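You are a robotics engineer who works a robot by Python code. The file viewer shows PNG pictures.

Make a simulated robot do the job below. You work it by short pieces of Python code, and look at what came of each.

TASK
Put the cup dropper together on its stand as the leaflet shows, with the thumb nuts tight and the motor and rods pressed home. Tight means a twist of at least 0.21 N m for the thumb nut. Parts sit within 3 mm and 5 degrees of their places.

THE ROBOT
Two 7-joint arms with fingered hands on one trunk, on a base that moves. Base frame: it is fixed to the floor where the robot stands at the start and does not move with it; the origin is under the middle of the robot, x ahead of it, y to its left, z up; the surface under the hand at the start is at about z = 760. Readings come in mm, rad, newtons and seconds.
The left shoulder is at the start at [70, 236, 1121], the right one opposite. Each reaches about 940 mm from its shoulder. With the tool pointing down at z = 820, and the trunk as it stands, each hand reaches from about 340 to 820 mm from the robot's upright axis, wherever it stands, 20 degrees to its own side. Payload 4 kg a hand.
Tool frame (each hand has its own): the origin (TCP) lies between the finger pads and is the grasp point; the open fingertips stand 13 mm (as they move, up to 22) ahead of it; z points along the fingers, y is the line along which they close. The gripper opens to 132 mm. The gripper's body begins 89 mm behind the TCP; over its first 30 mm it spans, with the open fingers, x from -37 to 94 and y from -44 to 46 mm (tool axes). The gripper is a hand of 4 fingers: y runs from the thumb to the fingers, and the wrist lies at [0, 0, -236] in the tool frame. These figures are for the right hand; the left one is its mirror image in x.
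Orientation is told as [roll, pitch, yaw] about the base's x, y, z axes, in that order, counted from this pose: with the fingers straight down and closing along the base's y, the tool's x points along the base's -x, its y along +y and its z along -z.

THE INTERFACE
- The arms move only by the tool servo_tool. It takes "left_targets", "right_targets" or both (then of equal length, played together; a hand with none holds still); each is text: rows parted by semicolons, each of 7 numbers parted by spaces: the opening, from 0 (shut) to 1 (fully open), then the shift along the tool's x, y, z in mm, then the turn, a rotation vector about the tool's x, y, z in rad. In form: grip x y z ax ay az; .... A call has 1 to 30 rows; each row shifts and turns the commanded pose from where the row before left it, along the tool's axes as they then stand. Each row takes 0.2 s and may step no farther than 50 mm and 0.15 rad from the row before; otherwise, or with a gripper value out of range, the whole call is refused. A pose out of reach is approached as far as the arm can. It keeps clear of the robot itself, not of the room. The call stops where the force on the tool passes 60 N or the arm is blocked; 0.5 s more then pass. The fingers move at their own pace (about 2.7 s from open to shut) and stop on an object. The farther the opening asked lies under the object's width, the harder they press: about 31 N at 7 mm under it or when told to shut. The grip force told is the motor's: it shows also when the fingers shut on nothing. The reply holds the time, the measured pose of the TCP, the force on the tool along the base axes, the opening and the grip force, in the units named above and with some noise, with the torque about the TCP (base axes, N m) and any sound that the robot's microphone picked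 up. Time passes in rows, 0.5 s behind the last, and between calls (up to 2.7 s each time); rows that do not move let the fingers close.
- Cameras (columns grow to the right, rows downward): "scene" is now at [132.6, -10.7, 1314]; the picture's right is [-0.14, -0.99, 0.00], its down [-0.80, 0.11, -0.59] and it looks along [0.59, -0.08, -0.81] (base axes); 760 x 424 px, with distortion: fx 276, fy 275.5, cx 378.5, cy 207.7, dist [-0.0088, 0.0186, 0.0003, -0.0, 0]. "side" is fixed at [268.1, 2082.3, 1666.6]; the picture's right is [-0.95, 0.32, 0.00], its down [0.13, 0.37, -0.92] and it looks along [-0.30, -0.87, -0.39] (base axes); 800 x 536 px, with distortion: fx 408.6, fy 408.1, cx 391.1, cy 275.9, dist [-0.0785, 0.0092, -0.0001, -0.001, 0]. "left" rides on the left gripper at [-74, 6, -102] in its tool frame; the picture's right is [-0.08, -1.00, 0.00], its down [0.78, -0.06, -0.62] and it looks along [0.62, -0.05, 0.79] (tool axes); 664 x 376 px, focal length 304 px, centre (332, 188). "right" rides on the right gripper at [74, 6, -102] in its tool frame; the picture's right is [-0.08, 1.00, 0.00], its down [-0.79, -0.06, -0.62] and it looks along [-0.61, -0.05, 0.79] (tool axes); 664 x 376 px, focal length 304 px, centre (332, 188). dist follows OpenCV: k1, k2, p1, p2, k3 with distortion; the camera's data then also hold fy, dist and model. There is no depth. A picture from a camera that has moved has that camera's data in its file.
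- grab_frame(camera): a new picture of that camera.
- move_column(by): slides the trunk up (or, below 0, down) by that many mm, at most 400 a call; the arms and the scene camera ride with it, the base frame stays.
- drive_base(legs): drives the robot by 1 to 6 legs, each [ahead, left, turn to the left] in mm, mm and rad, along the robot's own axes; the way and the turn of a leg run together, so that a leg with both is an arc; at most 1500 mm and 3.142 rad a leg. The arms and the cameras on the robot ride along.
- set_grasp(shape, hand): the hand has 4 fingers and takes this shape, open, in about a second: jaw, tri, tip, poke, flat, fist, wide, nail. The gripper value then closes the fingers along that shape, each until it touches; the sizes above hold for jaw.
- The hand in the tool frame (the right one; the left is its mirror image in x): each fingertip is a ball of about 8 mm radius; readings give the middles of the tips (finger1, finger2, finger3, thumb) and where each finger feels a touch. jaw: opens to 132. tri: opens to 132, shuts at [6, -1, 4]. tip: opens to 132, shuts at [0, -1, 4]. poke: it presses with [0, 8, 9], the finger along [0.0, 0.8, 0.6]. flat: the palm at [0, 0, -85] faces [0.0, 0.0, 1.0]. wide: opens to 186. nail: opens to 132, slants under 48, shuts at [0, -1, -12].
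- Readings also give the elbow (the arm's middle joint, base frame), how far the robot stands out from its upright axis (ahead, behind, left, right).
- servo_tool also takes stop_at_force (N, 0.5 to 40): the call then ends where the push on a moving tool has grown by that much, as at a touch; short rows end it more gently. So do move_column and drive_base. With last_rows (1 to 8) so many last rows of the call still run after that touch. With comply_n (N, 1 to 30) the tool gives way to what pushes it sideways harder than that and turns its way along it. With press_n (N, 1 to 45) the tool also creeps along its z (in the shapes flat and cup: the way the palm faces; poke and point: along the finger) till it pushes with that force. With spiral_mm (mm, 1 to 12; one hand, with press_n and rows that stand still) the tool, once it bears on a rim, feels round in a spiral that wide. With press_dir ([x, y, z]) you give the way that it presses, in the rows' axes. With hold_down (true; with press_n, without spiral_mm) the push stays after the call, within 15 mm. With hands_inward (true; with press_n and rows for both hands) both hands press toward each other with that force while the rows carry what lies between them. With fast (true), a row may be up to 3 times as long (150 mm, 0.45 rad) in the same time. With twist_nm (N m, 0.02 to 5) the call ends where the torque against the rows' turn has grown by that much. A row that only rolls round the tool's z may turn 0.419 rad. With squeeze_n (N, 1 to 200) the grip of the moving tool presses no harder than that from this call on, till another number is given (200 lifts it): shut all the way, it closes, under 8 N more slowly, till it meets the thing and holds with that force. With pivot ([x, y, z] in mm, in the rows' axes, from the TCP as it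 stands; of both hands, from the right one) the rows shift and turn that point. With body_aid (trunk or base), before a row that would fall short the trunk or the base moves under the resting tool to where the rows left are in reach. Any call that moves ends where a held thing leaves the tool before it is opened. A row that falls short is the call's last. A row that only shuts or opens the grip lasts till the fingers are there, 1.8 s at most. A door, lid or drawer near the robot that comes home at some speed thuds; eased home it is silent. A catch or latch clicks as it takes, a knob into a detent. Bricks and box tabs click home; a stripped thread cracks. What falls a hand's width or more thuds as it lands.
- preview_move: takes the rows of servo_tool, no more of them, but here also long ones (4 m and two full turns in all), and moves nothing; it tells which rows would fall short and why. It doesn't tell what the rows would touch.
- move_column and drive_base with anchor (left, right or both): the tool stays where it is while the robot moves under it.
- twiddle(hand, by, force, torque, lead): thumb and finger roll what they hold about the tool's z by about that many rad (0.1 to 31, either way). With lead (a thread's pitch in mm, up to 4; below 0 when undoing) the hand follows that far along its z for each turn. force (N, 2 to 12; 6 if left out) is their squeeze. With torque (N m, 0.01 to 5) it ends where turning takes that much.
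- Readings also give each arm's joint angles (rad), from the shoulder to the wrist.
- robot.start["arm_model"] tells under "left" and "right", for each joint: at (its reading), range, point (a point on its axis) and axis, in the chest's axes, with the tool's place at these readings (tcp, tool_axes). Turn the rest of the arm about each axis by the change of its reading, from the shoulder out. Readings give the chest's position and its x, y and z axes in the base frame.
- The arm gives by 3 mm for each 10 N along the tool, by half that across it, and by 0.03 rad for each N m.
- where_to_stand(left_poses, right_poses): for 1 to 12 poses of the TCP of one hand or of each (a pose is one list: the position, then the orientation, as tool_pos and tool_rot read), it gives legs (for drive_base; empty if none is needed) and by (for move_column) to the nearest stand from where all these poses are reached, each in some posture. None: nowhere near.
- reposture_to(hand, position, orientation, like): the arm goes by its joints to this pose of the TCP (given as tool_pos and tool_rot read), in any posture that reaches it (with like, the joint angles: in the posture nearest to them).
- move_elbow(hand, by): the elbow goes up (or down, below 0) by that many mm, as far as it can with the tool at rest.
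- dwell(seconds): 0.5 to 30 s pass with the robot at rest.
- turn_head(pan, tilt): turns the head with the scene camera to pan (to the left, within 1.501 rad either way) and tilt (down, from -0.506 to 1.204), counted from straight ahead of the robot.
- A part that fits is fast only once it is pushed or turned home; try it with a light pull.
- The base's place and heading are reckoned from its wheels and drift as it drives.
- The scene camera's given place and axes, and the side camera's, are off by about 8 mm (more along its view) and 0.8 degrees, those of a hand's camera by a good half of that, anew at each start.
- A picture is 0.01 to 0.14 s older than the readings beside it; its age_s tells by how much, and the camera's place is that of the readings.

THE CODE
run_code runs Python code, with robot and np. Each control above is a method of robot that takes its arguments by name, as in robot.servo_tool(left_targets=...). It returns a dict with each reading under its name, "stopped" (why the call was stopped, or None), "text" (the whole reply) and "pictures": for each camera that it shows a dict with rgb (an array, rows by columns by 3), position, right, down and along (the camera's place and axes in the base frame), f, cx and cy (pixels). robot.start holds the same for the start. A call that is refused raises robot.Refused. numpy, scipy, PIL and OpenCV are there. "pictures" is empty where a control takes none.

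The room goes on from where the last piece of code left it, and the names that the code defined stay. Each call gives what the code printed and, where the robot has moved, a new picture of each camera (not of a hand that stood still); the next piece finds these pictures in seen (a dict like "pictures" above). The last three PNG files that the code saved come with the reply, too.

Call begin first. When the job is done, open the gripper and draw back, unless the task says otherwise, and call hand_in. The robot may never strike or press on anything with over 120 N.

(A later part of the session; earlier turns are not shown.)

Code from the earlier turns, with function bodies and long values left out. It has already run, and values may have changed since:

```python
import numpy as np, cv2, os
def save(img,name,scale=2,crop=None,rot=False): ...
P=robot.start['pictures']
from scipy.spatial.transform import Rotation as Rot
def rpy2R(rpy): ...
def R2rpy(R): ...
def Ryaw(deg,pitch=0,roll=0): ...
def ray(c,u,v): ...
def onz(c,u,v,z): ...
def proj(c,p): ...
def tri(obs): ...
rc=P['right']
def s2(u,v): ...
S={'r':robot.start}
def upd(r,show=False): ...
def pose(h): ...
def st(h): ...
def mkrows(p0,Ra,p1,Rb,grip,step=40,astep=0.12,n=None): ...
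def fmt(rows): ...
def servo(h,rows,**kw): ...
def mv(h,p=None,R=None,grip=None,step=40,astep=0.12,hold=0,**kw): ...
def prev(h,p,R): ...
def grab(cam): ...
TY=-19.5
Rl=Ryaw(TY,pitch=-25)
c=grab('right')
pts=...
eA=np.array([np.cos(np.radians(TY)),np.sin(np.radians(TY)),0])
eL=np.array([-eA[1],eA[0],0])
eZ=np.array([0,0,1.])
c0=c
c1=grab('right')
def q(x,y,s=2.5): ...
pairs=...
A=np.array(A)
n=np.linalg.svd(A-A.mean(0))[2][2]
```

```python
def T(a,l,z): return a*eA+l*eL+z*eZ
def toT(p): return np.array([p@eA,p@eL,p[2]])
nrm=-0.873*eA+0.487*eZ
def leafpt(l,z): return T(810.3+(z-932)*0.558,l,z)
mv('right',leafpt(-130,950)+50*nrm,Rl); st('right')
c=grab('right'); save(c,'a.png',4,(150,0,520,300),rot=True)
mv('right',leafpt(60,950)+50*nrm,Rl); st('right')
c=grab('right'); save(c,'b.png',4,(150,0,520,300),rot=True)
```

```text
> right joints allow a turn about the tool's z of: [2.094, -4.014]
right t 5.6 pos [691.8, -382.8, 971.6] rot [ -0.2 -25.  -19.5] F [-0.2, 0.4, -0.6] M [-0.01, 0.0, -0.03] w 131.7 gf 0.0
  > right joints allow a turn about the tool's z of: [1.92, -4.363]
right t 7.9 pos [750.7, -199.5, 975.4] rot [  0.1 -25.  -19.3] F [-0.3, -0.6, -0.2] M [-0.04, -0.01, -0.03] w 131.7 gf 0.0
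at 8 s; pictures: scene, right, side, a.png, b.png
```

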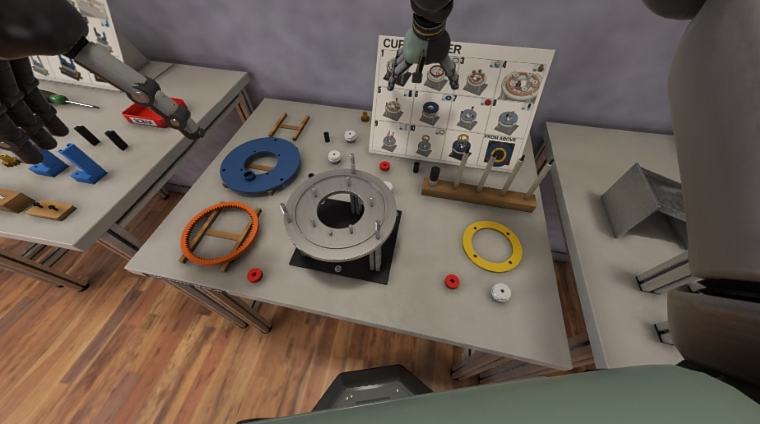

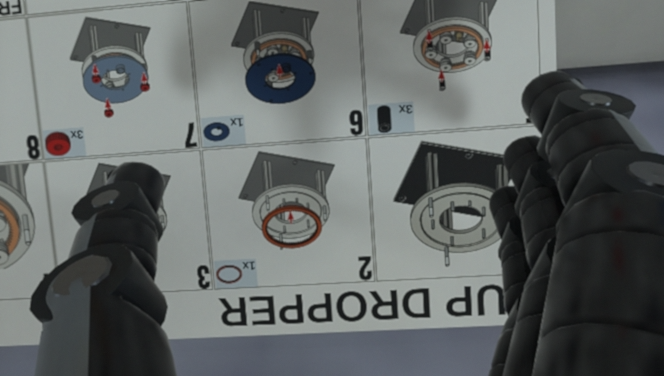

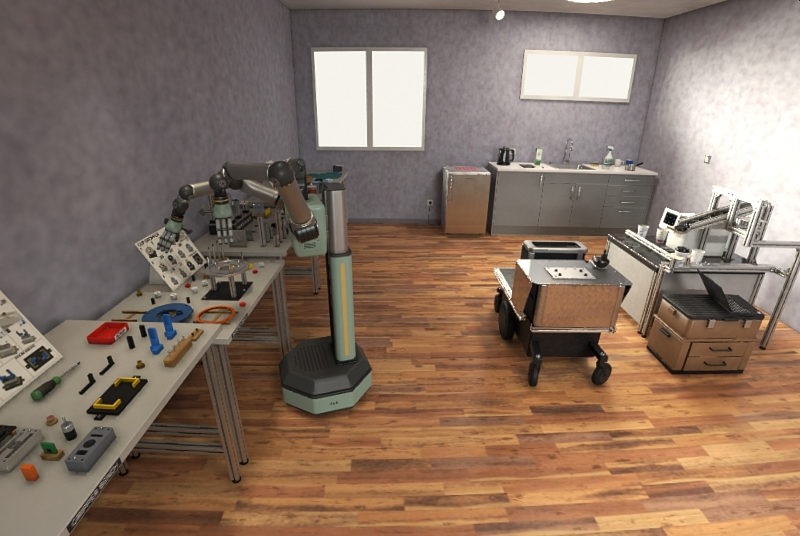

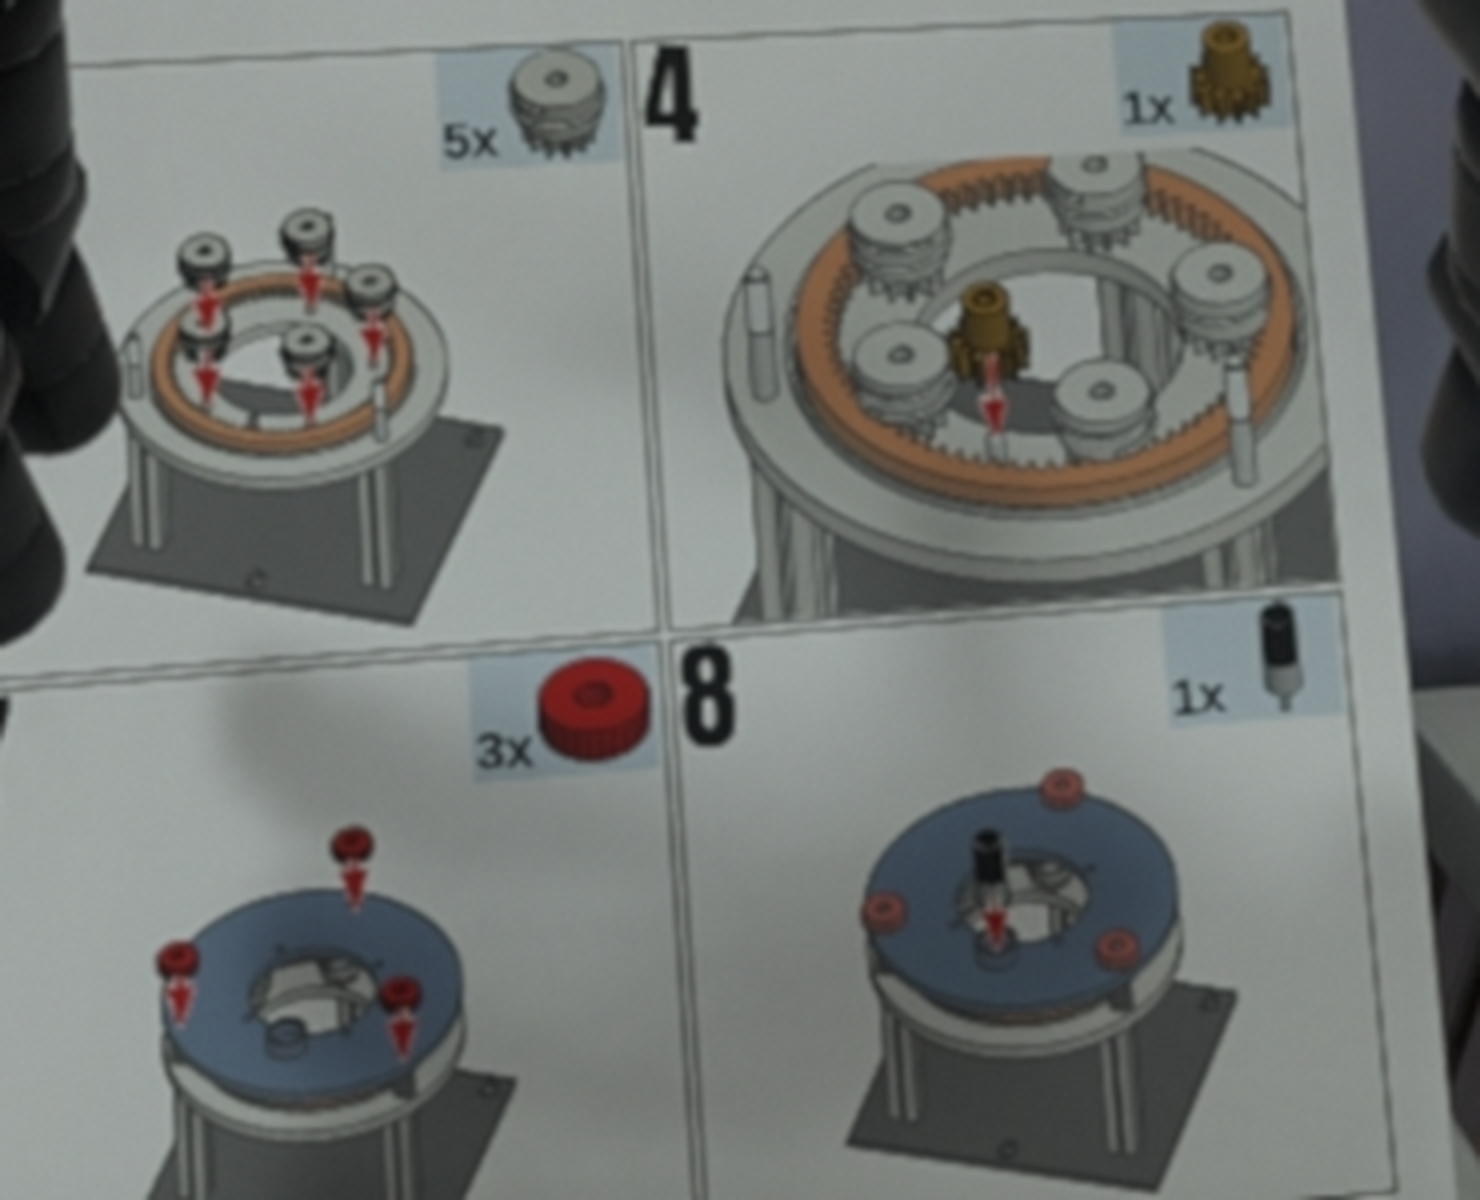

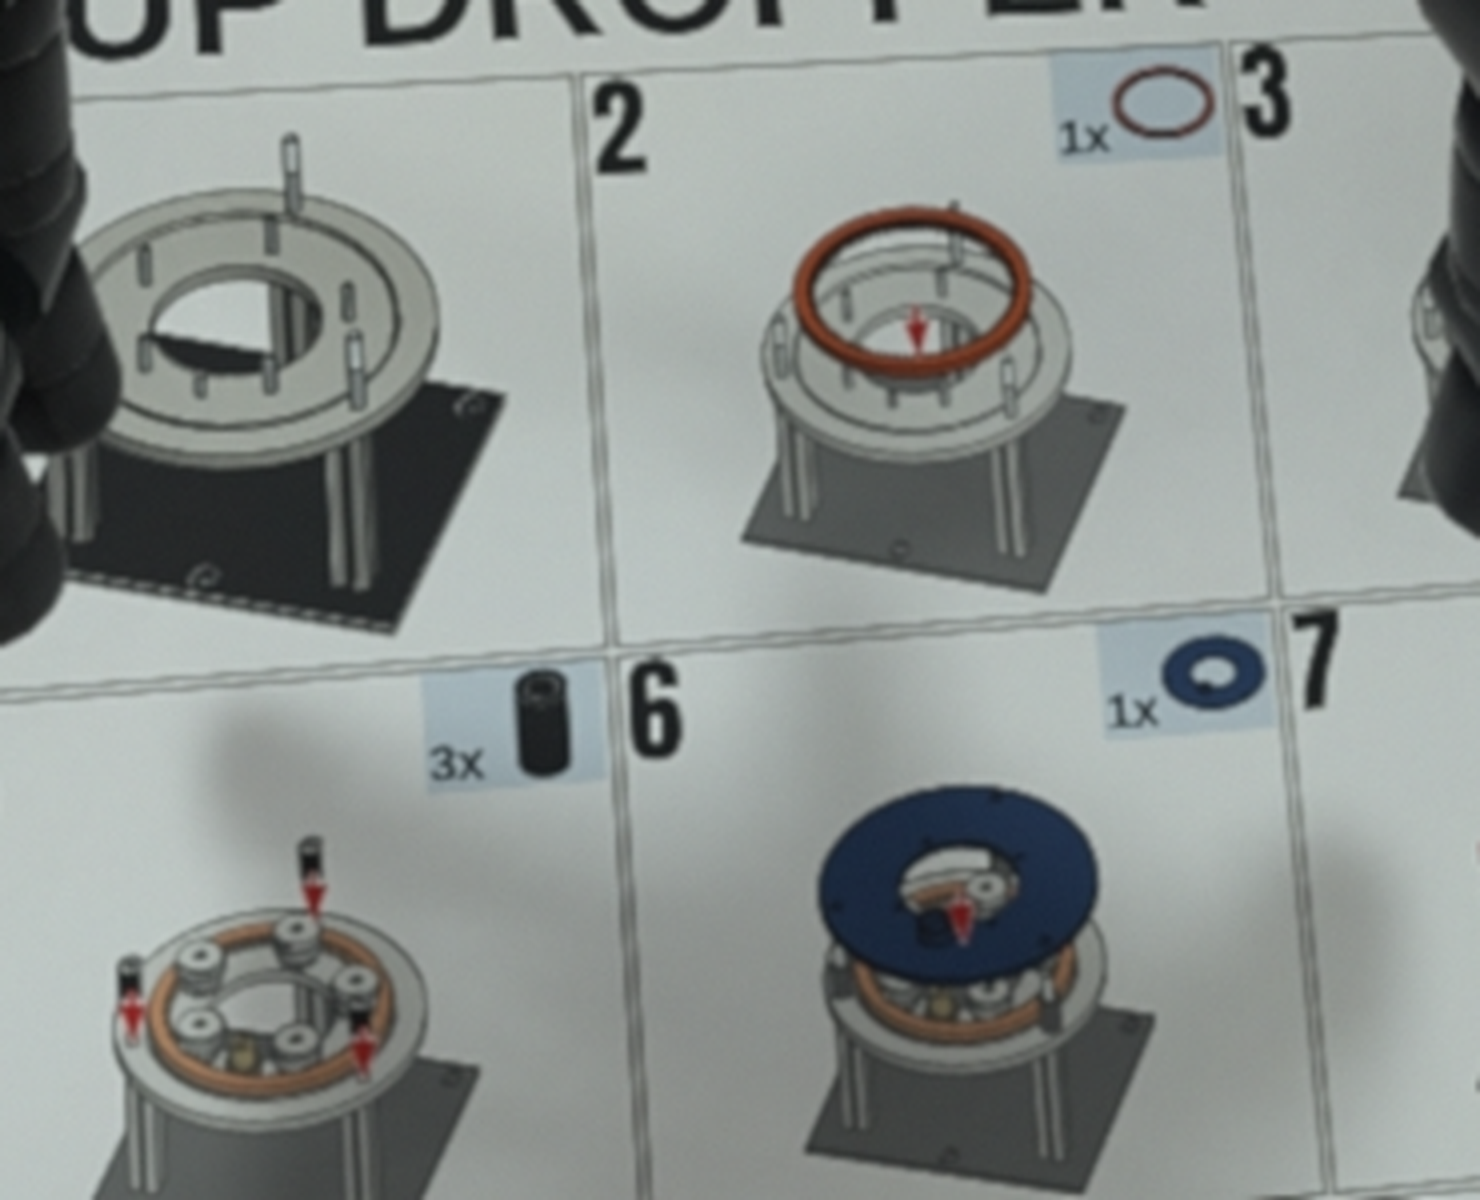

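```python
Rl2=Ryaw(TY,pitch=-8)
mv('right',leafpt(70,885)+55*nrm,Rl2); st('right')
c=grab('right'); save(c,'a.png',4,(150,0,520,250),rot=True)
mv('right',leafpt(-125,885)+55*nrm,Rl2); st('right')
c=grab('right'); save(c,'b.png',4,(150,0,520,250),rot=True)
```

```text
> right joints allow a turn about the tool's z of: [1.92, -4.363]
right t 9.0 pos [716.1, -179.6, 913.8] rot [  0.2  -8.1 -19.7] F [-0.1, 0.1, -0.4] M [0.01, 0.0, 0.02] w 131.7 gf 0.0
  > right joints allow a turn about the tool's z of: [2.094, -4.014]
right t 10.6 pos [649.6, -365.2, 910.3] rot [  0.1  -8.1 -19.5] F [0.2, 0.8, 0.0] M [-0.03, -0.01, 0.0] w 131.7 gf 0.0
at 11 s; pictures: scene, right, side, a.png, b.png
```

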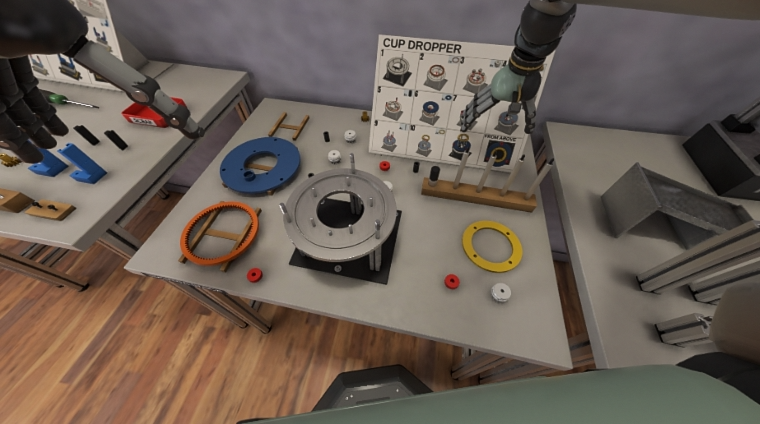

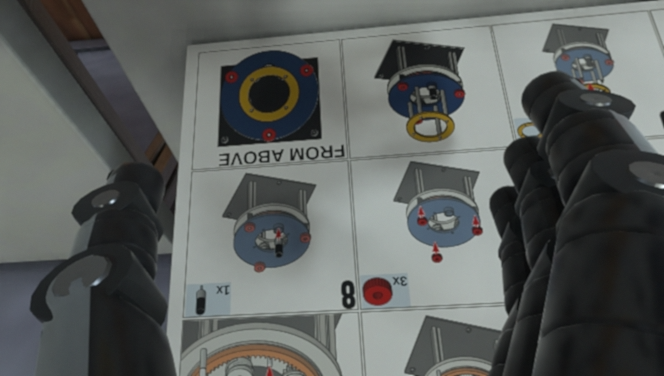

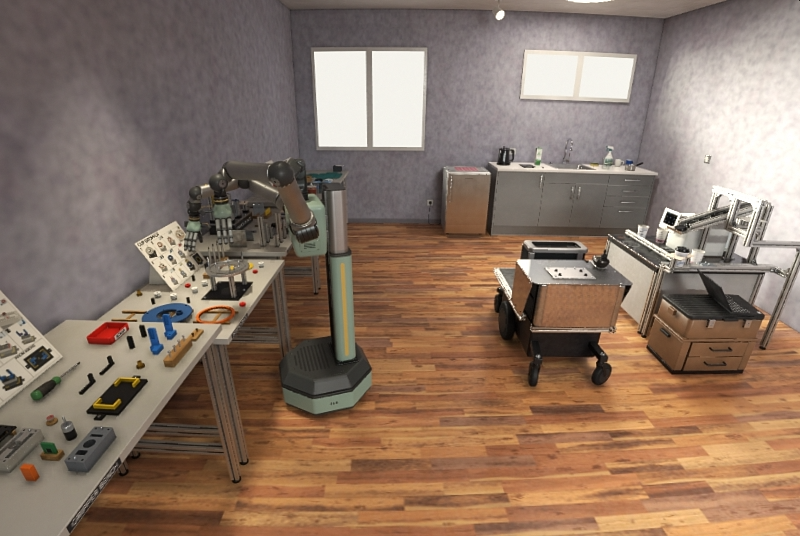

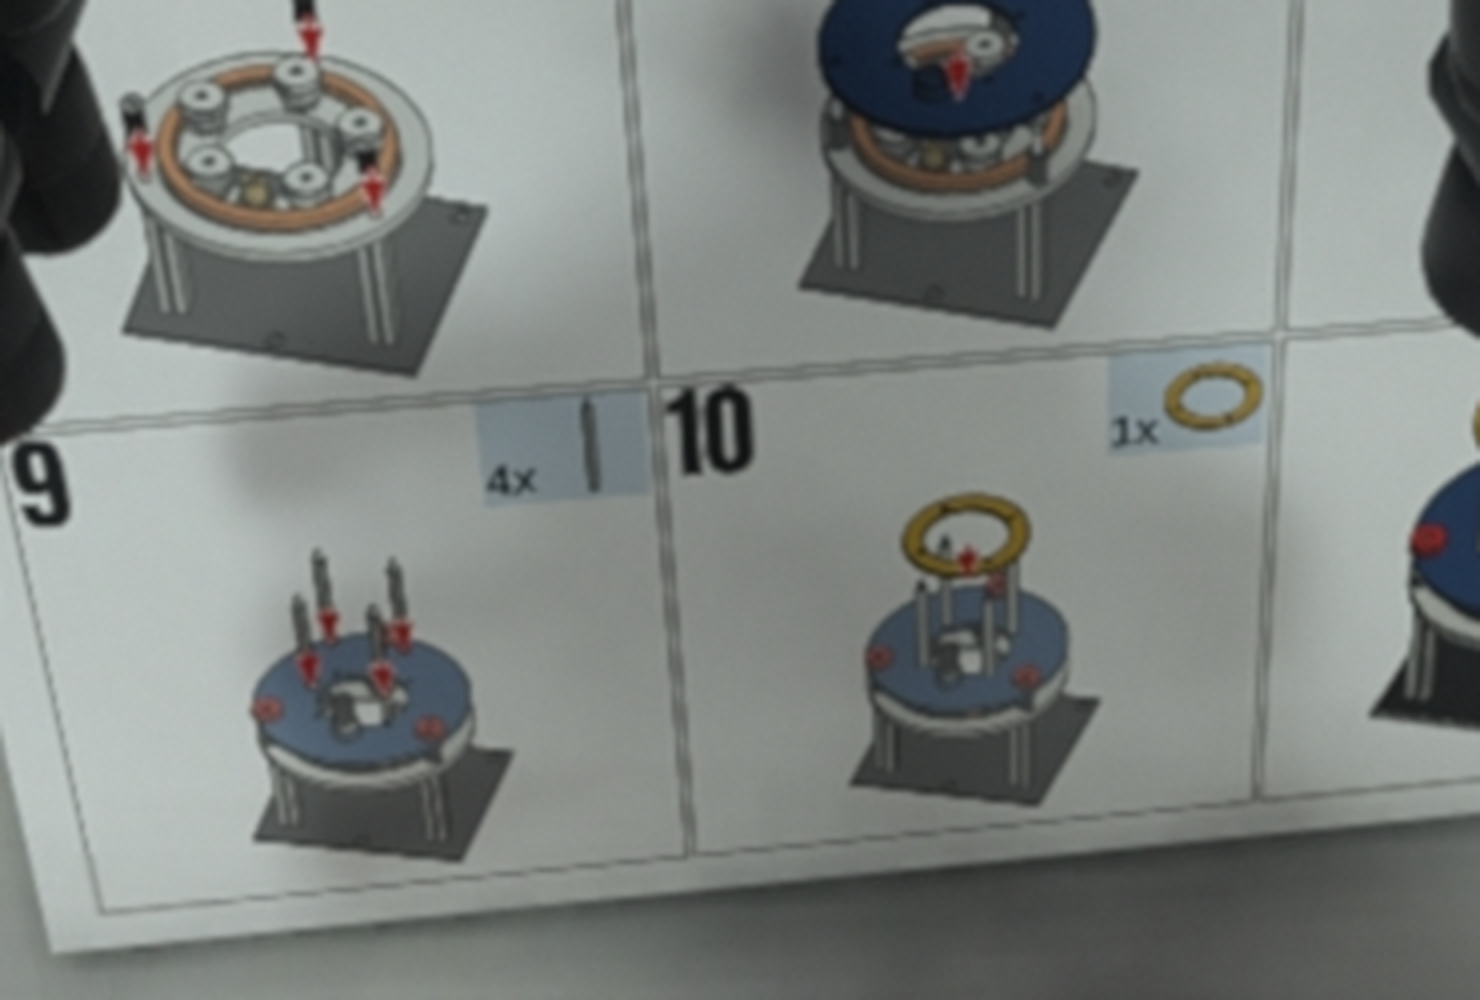

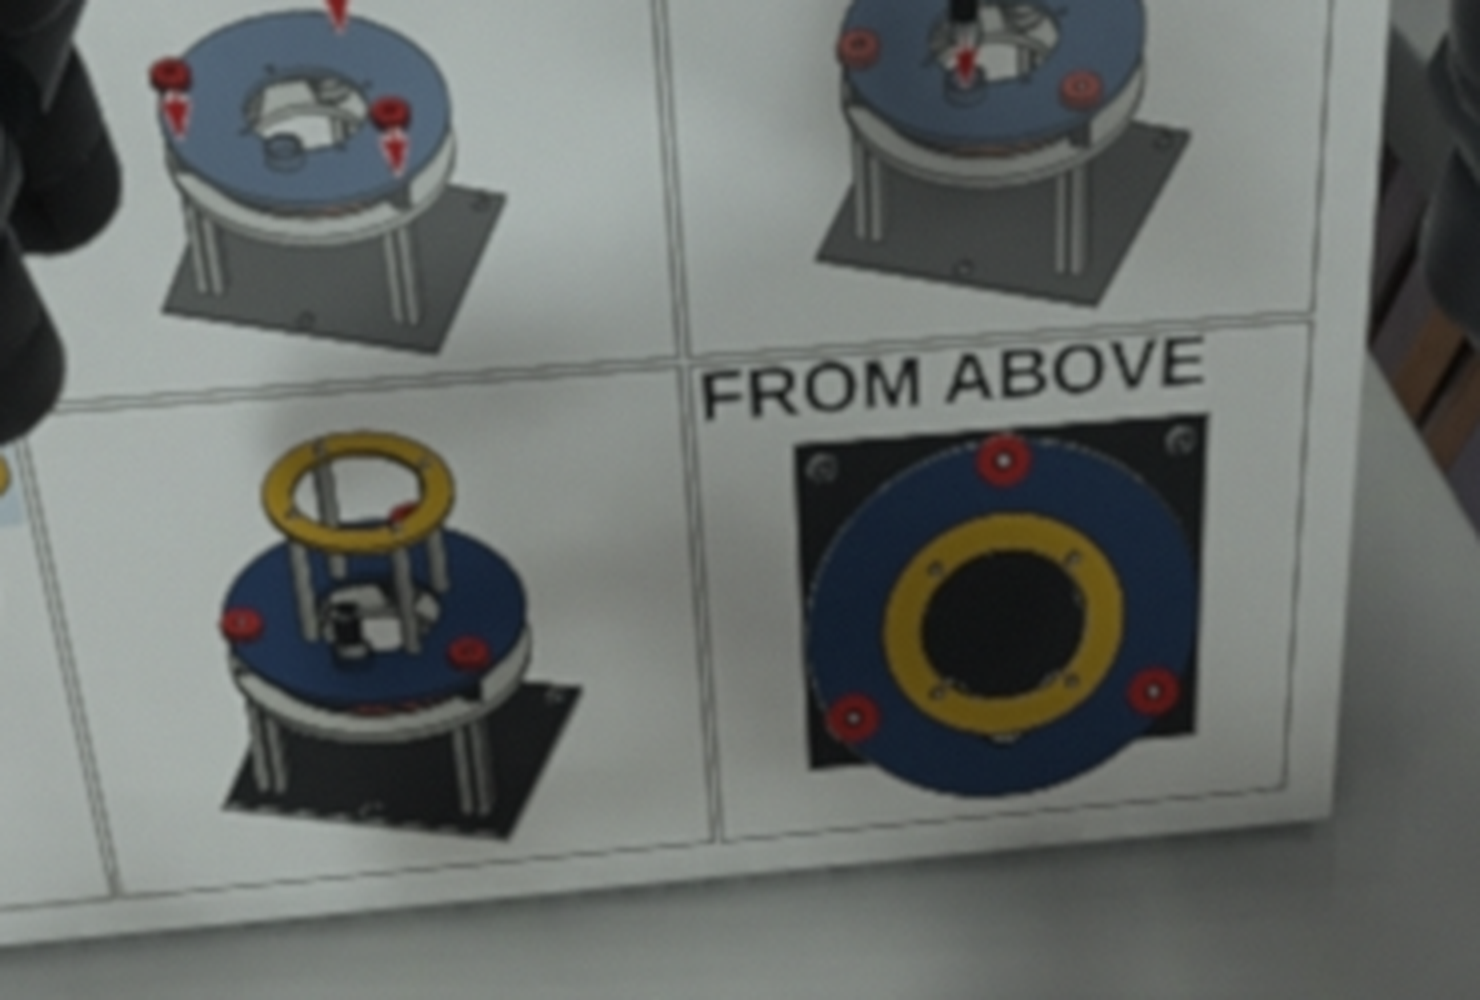

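```python
mv('right',T(640,-125,1000),Ryaw(TY)); 
mv('right',T(480,-140,980),Ryaw(TY)); st('right')
for i in range(6):
    r=robot.grab_frame(camera='right')
    if i==0: print(r.keys()); print(r['text'])
    c=r['pictures']['right']
    if 'right_tool_pos' in r:
        p=np.array(r['right_tool_pos']);R=rpy2R(r['right_tool_rot'])
        print(r['t'],p,r['right_tool_rot'],c['position'],np.round(c['along']*1000,1),R.T@(c['position']-p),np.round(R.T@c['along']*1000,1),np.round(R.T@c['right']*1000,1))
    else: print(c['position'],c['along'])
```

```text
> right joints allow a turn about the tool's z of: [1.92, -4.014]
  > right joints allow a turn about the tool's z of: [1.396, -4.363]
right t 14.2 pos [407.2, -291.4, 980.9] rot [ -0.1   0.1 -19.4] F [-1.1, 0.0, -1.0] M [-0.04, 0.08, 0.0] w 131.7 gf 0.2
dict_keys(['stopped', 'text', 'taken', 'pictures'])
taken
[ 338.3 -261.8 1081.2] [ 0.56 -0.25 -0.79]
[ 338.3 -261.8 1081.2] [ 0.56 -0.25 -0.79]
[ 338.3 -261.8 1081.2] [ 0.56 -0.25 -0.79]
[ 338.3 -261.8 1081.2] [ 0.56 -0.25 -0.79]
[ 338.3 -261.8 1081.2] [ 0.56 -0.25 -0.79]
[ 338.3 -261.8 1081.2] [ 0.56 -0.25 -0.79]
at 14 s; pictures: scene, right, side
```

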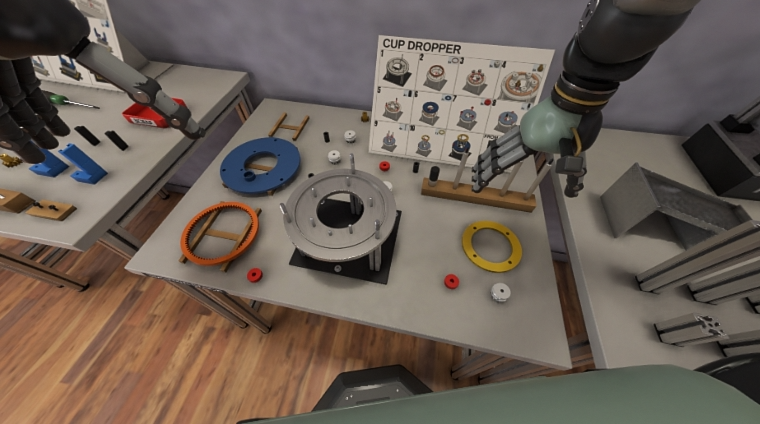

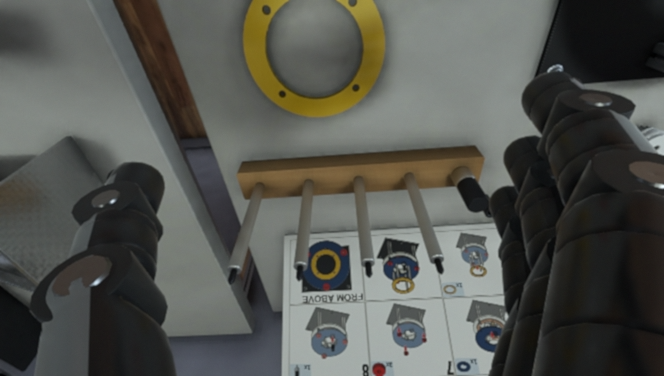

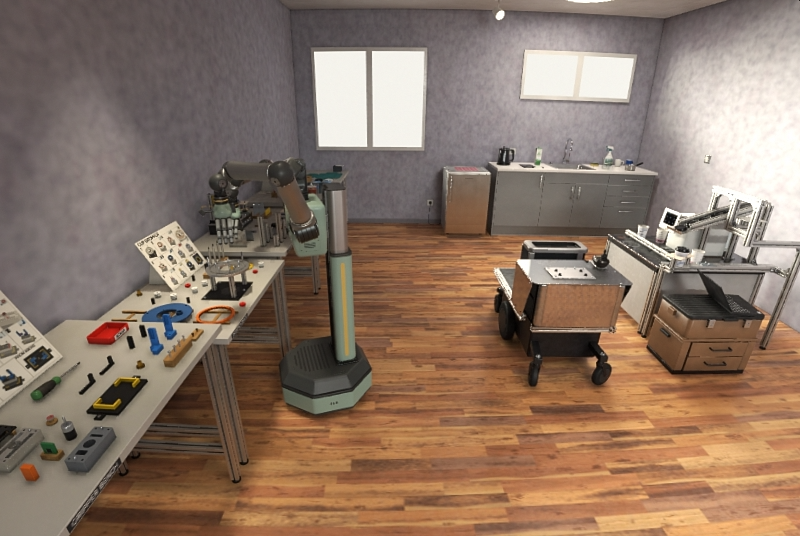

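```python
def camR(c): return np.stack([c['right'],c['down'],c['along']],1).astype(float)
NOM={'right':(np.array([74.,6,-101]),None),'left':(np.array([-74.,6,-101]),None)}
for h in NOM:
    cc=P[h]; R=rpy2R(robot.start[h+'_tool_rot']); M=R.T@camR(cc); u,_,vt=np.linalg.svd(M); NOM[h]=(NOM[h][0],u@vt)
def lookpose(h,tgt,dist,R,uv=(332,120)):
    t,M=NOM[h]; d=np.array([(uv[0]-332)/304.3,(uv[1]-188)/304.3,1]);d/=np.linalg.norm(d)
    return np.array(tgt)-R@M@d*dist-R@t
_upd=upd
def upd(r,show=False):
    if r is not None and 'right_tool_pos' in r: S['r']=r
    if r.get('stopped'): print('STOPPED:',r['stopped'])
    for line in r['text'].split('\n'):
        key=line.split(':')[0].strip()
        if show or (key not in robot.start and 'joints allow a turn' not in key): 
            if line.strip() and not line.startswith('stopped'): print('  >',line)
    return r
LOG={'left':[],'right':[]}
def snap(h):
    r=upd(robot.dwell(seconds=0.5)); c=grab(h); c=dict(c); c['h']=h; c['tp']=np.array(r[h+'_tool_pos']); c['tR']=rpy2R(r[h+'_tool_rot'])
    LOG[h].append((c['tp'],c['tR'],np.array(c['position']),camR(c)))
    return c
YC=np.array([391,-306,765.])
views=[(TY,0,0,300,(332,100)),(TY,20,0,270,(332,130)),(TY,35,0,280,(332,200)),(TY-50,15,0,270,(332,120)),(TY-90,10,0,280,(332,110)),(TY-90,30,10,260,(332,160)),(TY+45,10,0,280,(332,110)),(TY+70,25,0,280,(332,150)),(TY,15,15,300,(200,90)),(TY,15,-10,300,(440,90))]
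VP=[]
for y,p_,ro,d,uv in views:
    R=Ryaw(y,p_,ro); p=lookpose('right',YC,d,R,uv); VP.append((p,R))
    print(toT(p), prev('right',p,R)['text'].split('\n')[0][:200])
```

```text
[ 433.96 -155.63  942.68] every row is in reach
[ 472.82 -154.68  912.61] every row is in reach
[ 448.86 -150.23  918.41] every row is in reach
[ 471.18 -154.35  913.89] every row is in reach
[ 473.08 -148.3   924.91] every row is in reach
[ 454.74 -159.56  899.2 ] every row is in reach
[ 462.24 -163.07  924.91] every row is in reach
[ 465.09 -159.34  920.61] every row is in reach
[506.96 -87.95 945.82] every row is in reach
[ 487.94 -222.15  946.6 ] right hand would fall short: row 1 (row 1: joint 3, 5 at its end (1 is at the shoulder); short by 7.0 mm and 0.017 rad; another posture of the arm reaches the last pose; with body_aid the robot looks
at 14 s; pictures: scene, side
```

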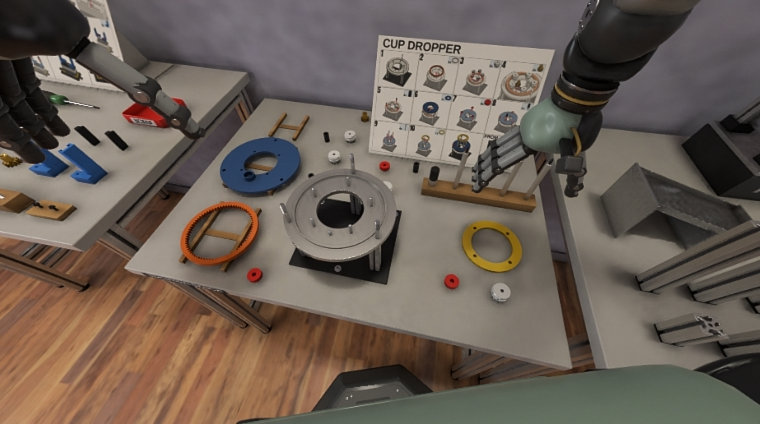

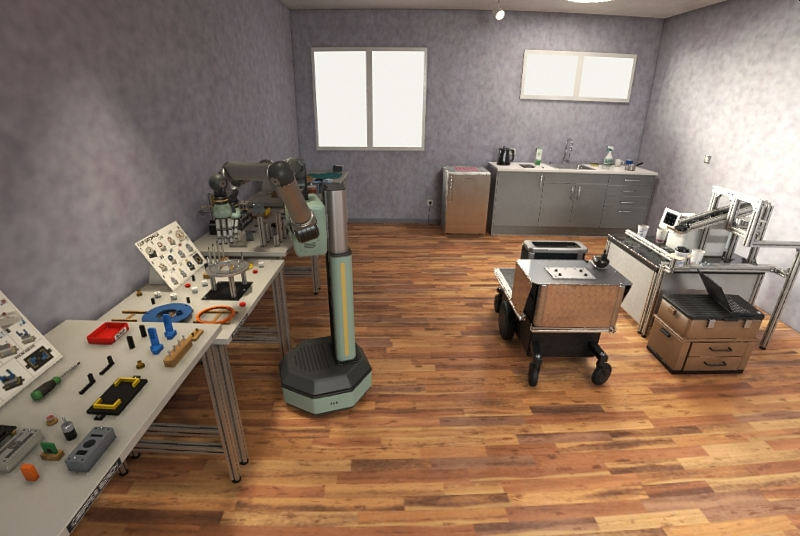

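```python
CV=[]
for p,R in VP[:9]:
    r=mv('right',p,R); 
    if r.get('stopped'): break
    CV.append(snap('right'))
mv('right',T(450,-150,980),Ryaw(TY))
def montage(cs,name,cols=3,scale=1):
    ims=[np.array(c['rgb'] if isinstance(c,dict) else c) for c in cs]
    while len(ims)%cols: ims.append(np.zeros_like(ims[0]))
    save(np.vstack([np.hstack(ims[i:i+cols]) for i in range(0,len(ims),cols)]),name,scale)
montage(CV,'a.png')
for tp,tR,cp,cR in LOG['right']:
    print(tR.T@(cp-tp), np.degrees(Rot.from_matrix(tR.T@cR@NOM['right'][1].T).as_rotvec()))
```

```text
> left_mean force: [-0.21, -0.22, 0.03]
  > right_mean force: [0.4, 0.56, -0.29]
  > left_mean force: [0.22, -0.14, 0.04]
  > right_mean force: [0.09, -0.07, 0.04]
  > left_mean force: [-0.1, -0.26, 0.17]
  > right_mean force: [0.23, 0.16, 0.24]
  > left_mean force: [0.11, -0.2, -0.08]
  > right_mean force: [0.27, 0.11, -0.07]
  > left_mean force: [-0.09, -0.02, 0.11]
  > right_mean force: [0.18, 0.14, -0.06]
  > left_mean force: [0.36, -0.11, -0.49]
  > right_mean force: [-0.01, -0.01, 0.16]
  > left_mean force: [-0.09, -0.16, 0.0]
  > right_mean force: [0.16, 0.08, 0.23]
  > left_mean force: [0.01, -0.02, 0.3]
  > right_mean force: [0.09, -0.03, -0.15]
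  > left_mean force: [-0.17, 0.07, 0.04]
  > right_mean force: [0.11, 0.42, -0.01]
[  74.07    5.52 -101.11] [-0.01 -0.25  0.03]
[  75.53    7.04 -101.79] [-0.04 -0.26  0.05]
[  75.36    5.14 -101.08] [ 0.01 -0.26 -0.02]
[  74.18    3.98 -102.19] [ 0.15 -0.12 -0.01]
[  74.24    5.79 -102.27] [ 0.11 -0.29  0.  ]
[  73.64    6.53 -100.48] [ 0.06 -0.33 -0.05]
[  74.29    6.68 -100.97] [ 0.13 -0.29 -0.04]
[  74.41    6.94 -101.49] [ 0.04 -0.27  0.01]
[ 74.7    6.27 -99.57] [ 0.08 -0.23  0.  ]
at 38 s; pictures: scene, right, side, a.png
```

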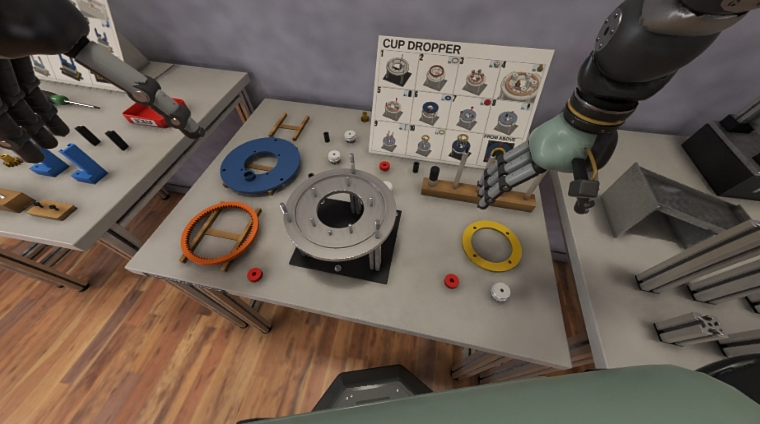

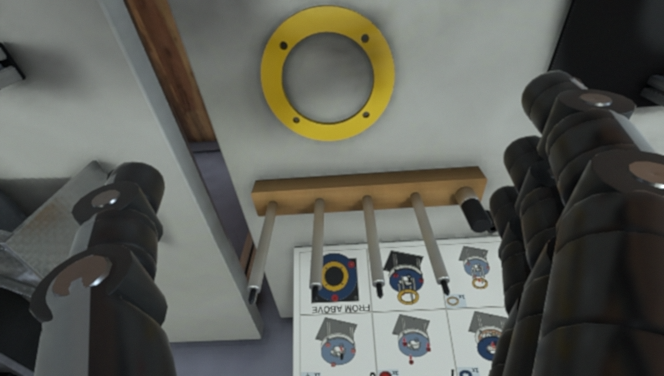

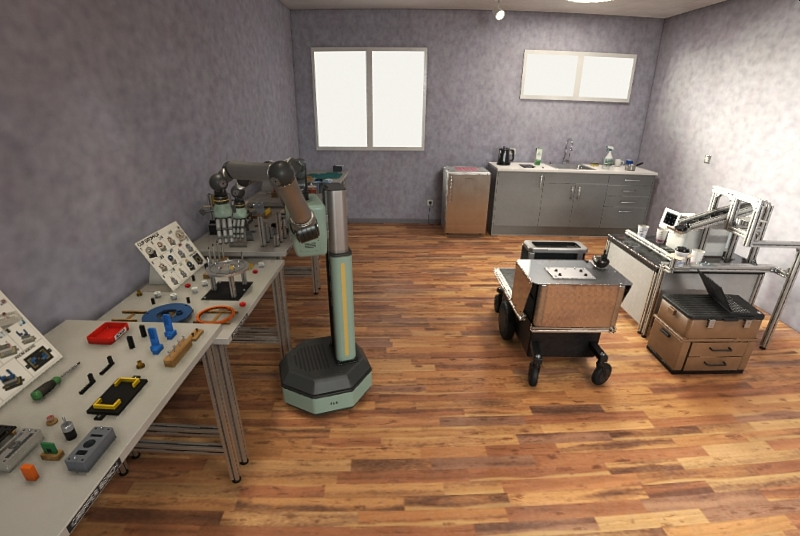

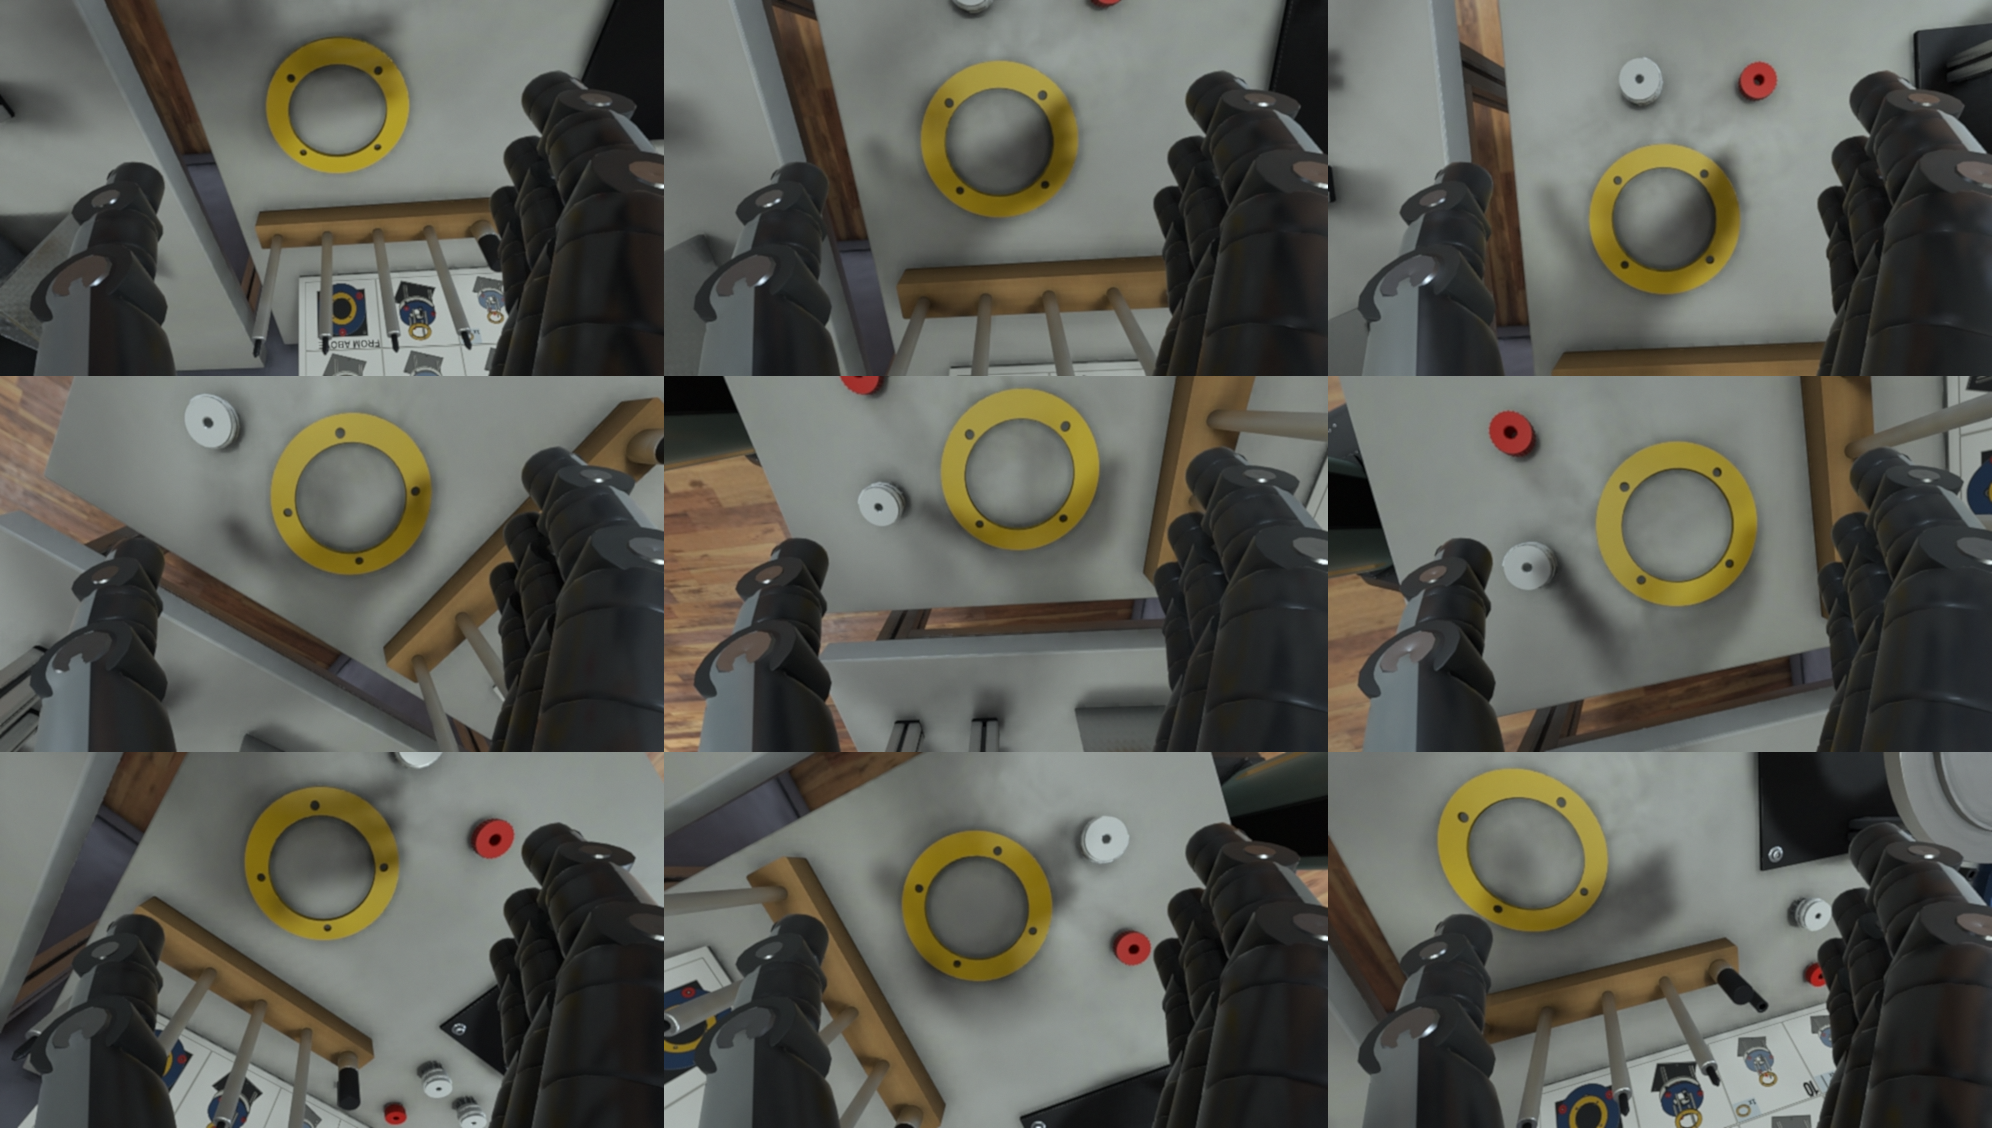

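```python
from scipy.optimize import least_squares
from scipy.ndimage import map_coordinates, gaussian_filter, gaussian_filter1d
def upd(r,show=False):
    if r is not None and 'right_tool_pos' in r: S['r']=r
    if r.get('stopped'): print('STOPPED:',r['stopped'])
    for line in r['text'].split('\n'):
        key=line.split(':')[0].strip()
        if show or (key not in robot.start and 'joints allow a turn' not in key and 'mean force' not in key): 
            if line.strip() and not line.startswith('stopped'): print('  >',line)
    return r
CAL={'right':np.zeros(6),'left':np.zeros(6)}
def fix(c,d=None):
    h=c['h']; d=CAL[h] if d is None else d
    Rc=camR(c); u,_,vt=np.linalg.svd(Rc); Rc=u@vt
    R2=Rc@Rot.from_rotvec(d[3:6]).as_matrix()
    o=dict(c); o['position']=np.array(c['position'])+Rc@d[:3]; o['right'],o['down'],o['along']=R2.T
    return o
def yel(c):
    a=c['rgb'].astype(float); return ((a[...,0]+a[...,1])/2-a[...,2])/(a.mean(2)+10)
def contours(f,th,minlen=8):
    # subpixel iso-contours through upsampling
    s=4; F=cv2.resize(f.astype(np.float32),None,fx=s,fy=s,interpolation=cv2.INTER_CUBIC)
    cs,hh=cv2.findContours((F>th).astype(np.uint8),cv2.RETR_CCOMP,cv2.CHAIN_APPROX_NONE)
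    return [((k[:,0,:]+0.5)/s-0.5) for k in cs],hh[0]
YD=[]
for c in CV:
    f=gaussian_filter(yel(c),0.5)
    cs,hh=contours(f,0.42)
    ctr=proj(c,YC)
    best=None
    for i,k in enumerate(cs):
        if hh[i][3]<0 and len(k)>600:
            dd=np.linalg.norm(k.mean(0)-ctr)
            if best is None or dd<best[0]: best=(dd,i)
    i=best[1]; kids=sorted([cs[j] for j in range(len(cs)) if hh[j][3]==i],key=lambda k:-len(k))
    YD.append((cs[i][::8],kids[0][::8],[k.mean(0) for k in kids[1:5]]))
    print(len(cs[i]),[len(k) for k in kids])
def backz(c,uv,z):
    uv=np.atleast_2d(uv); d=np.outer((uv[:,0]-c['cx'])/c['f'],c['right'])+np.outer((uv[:,1]-c['cy'])/c['f'],c['down'])+c['along']
    return c['position']+d*((z-c['position'][2])/d[:,2])[:,None]
def yres(x,data,views,split=False):
    d=x[:6]; cx,cy,zt,th,Ro,Ri,Rh,ph=x[6:14]; out=[]
    for c,(o,i,hs) in zip(views,data):
        c=fix(c,d); C=np.array([cx,cy])
        rr=lambda uv,z:np.linalg.norm(backz(c,uv,z)[:,:2]-C,axis=1)
        a=np.minimum(rr(o,zt),rr(o,zt-th))-Ro; b=np.maximum(rr(i,zt),rr(i,zt-th))-Ri
        hp=backz(c,np.array(hs),zt-th/2)[:,:2]-C; an=np.arctan2(hp[:,1],hp[:,0])
        e1=np.linalg.norm(hp,axis=1)-Rh; e2=((an-ph+np.pi/4)%(np.pi/2)-np.pi/4)*Rh
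        out.append(np.concatenate([a,b,3*e1,3*e2]))
    return out if split else np.concatenate(out)
x0=np.array([0,0,0,0,0,0,391,-306,765,4,68,46,55,np.radians(25)])
s=least_squares(yres,x0,args=(YD,CV),loss='soft_l1',f_scale=0.3,x_scale=[1,1,1,.004,.004,.004,1,1,1,1,1,1,1,.02])
print(s.x[:3],np.degrees(s.x[3:6]),s.x[6:13],np.degrees(s.x[13]))
print([round(float(np.std(e)),2) for e in yres(s.x,YD,CV,True)])
```

```text
1597 [1070, 57, 41, 32, 21]
1784 [1228, 98, 83, 47, 42]
1717 [1177, 81, 80, 67, 42]
1846 [1256, 109, 77, 67, 37]
1831 [1247, 103, 95, 46, 42]
1855 [1272, 98, 82, 80, 57]
1749 [1182, 77, 63, 49, 43]
1718 [1165, 76, 65, 53, 33]
1888 [1297, 103, 94, 70, 45]
[ 0.8  -0.33 12.49] [ 0.03  0.05 -0.24] [ 407.75 -309.87  764.91    5.04   66.35   46.34   53.7 ] 26.19191907814951
[0.44, 0.67, 0.35, 1.13, 0.51, 0.5, 0.39, 0.31, 0.34]
at 38 s; pictures: none, as the robot has not moved
```

```python
xs=s.x.copy()
for k,(c,dat) in enumerate(zip(CV,YD)):
    def f(y):
        x=xs.copy(); x[6:9]+=y[:3]; x[13]+=y[3]; return yres(x,[dat],[c])
    t=least_squares(f,np.zeros(4),loss='soft_l1',f_scale=0.3)
    e=c['tp']+c['tR']@np.array([74.5,6,-101.2])-c['position']
    print(k,t.x[:3],np.degrees(t.x[3]).round(2),np.std(t.fun).round(3),e, c['age_s'])
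save(CV[3],'a.png',4,(170,20,460,220))
```

```text
0 [ 0.18 -0.42 -0.1 ] -0.01 0.277 [-0.25  0.59  0.09] 0.034
1 [-0.15  0.79 -0.29] 0.05 0.217 [ 0.38 -1.24 -0.9 ] 0.047
2 [0.04 0.31 0.07] -0.02 0.268 [ 1.02  0.54 -0.4 ] 0.024
3 [-1.17 -0.84  0.4 ] 0.04 0.206 [ 1.7   1.23 -0.87] 0.051
4 [0.39 0.53 0.24] 0.07 0.21 [ 0.34  0.36 -1.01] 0.022
5 [-0.09 -0.58  0.24] 0.14 0.227 [-0.46  0.63  0.96] 0.041
6 [ 0.27 -0.26 -0.18] 0.12 0.283 [ 0.14 -0.68  0.26] 0.028
7 [-0.   -0.02  0.71] 0.02 0.276 [ 0.59 -0.76 -0.23] 0.039
8 [-0.14  0.18 -0.5 ] -0.02 0.224 [ 0.32 -0.85  1.39] 0.048
at 38 s; pictures: a.png
```

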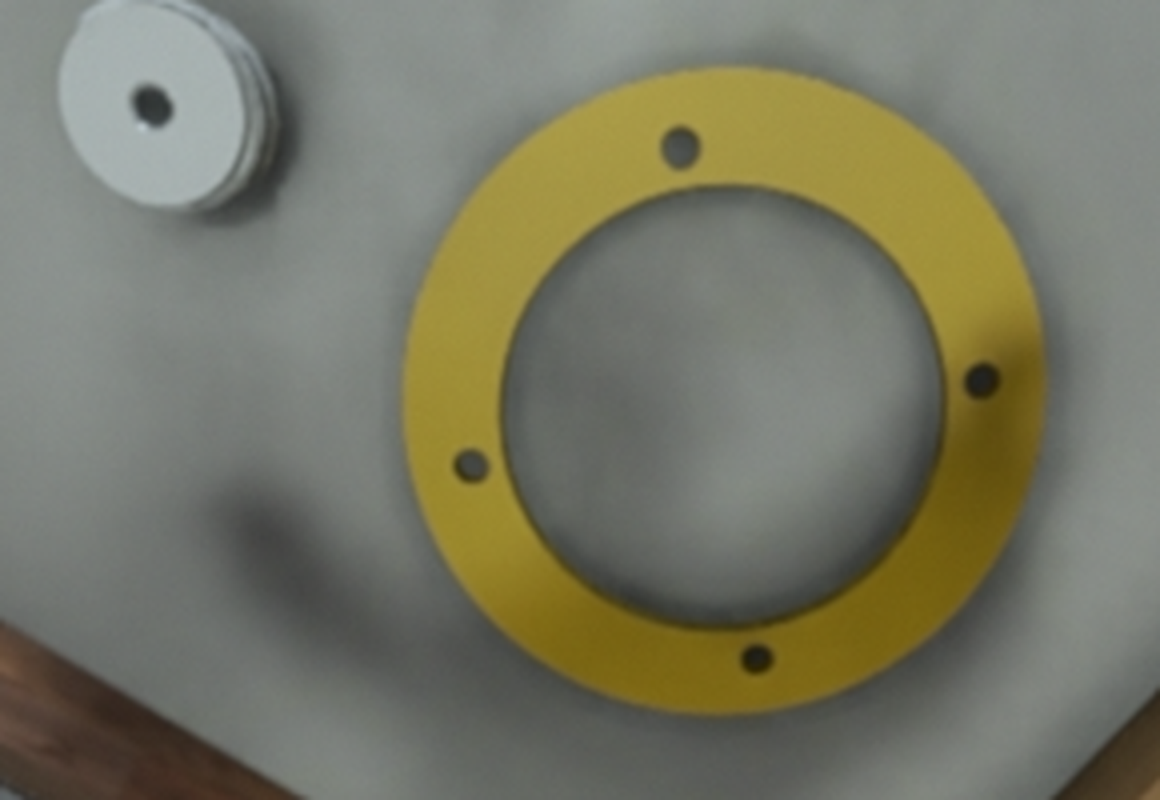

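```python
import time
t0=time.time()
L=[]
for i in range(12):
    c=snap('right'); 
    f=gaussian_filter(yel(c),0.5)[0:150,240:420]; w=np.clip((f-0.2)/0.4,0,1); yy,xx=np.mgrid[:150,:180]
    L.append([*c['tp'],*c['position'],(w*xx).sum()/w.sum(),(w*yy).sum()/w.sum(),*(1000*Rot.from_matrix(c['tR']@Ryaw(TY).T).as_rotvec()),*(1000*Rot.from_matrix(camR(c)@(Ryaw(TY)@NOM['right'][1]).T).as_rotvec())])
L=np.array(L);print(L);print(L.std(0)); print(time.time()-t0)
t0=time.time(); 
for i in range(5): robot.dwell(seconds=0.5)
print(time.time()-t0)
```

```text
[[ 374.1  -290.1   978.    304.6  -260.1  1079.6    86.54   70.8    -3.55   -4.05    4.33   -4.71   -8.42    2.76]
 [ 374.4  -290.1   977.9   304.9  -260.1  1079.5    86.38   70.7    -1.     -2.83    4.34   -4.45   -8.      2.84]
 [ 374.4  -290.1   977.8   305.   -260.2  1079.5    86.35   70.68   -1.     -2.83    4.34   -4.38   -8.      2.83]
 [ 374.4  -290.1   977.8   305.   -260.2  1079.5    86.35   70.69   -1.     -2.83    4.34   -4.34   -8.06    2.81]
 [ 374.4  -290.1   977.9   305.   -260.2  1079.5    86.35   70.68   -1.     -2.83    4.34   -4.34   -8.06    2.81]
 [ 374.4  -290.1   977.8   305.   -260.2  1079.5    86.35   70.69   -1.     -2.83    4.34   -4.34   -8.02    2.83]
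 [ 374.4  -290.1   977.9   305.   -260.2  1079.5    86.34   70.68   -1.     -2.83    4.34   -4.34   -8.1     2.82]
 [ 374.4  -290.1   977.8   305.   -260.2  1079.5    86.35   70.68   -1.     -2.83    4.34   -4.34   -8.06    2.81]
 [ 374.4  -290.1   977.9   305.   -260.2  1079.5    86.35   70.69   -1.     -2.83    4.34   -4.34   -8.06    2.81]
 [ 374.4  -290.1   977.9   305.   -260.2  1079.5    86.33   70.68   -1.     -2.83    4.34   -4.34   -8.1     2.82]
 [ 374.4  -290.1   977.9   305.   -260.2  1079.5    86.33   70.69   -1.     -2.83    4.34   -4.34   -8.1     2.82]
 [ 374.4  -290.1   977.9   305.   -260.2  1079.5    86.34   70.68   -1.     -2.83    4.34   -4.34   -8.1     2.82]]
[0.08 0.   0.06 0.11 0.04 0.03 0.06 0.03 0.7  0.34 0.   0.1  0.11 0.02]
15.2767333984375
1.9360370635986328
at 46 s; pictures: scene, side
```

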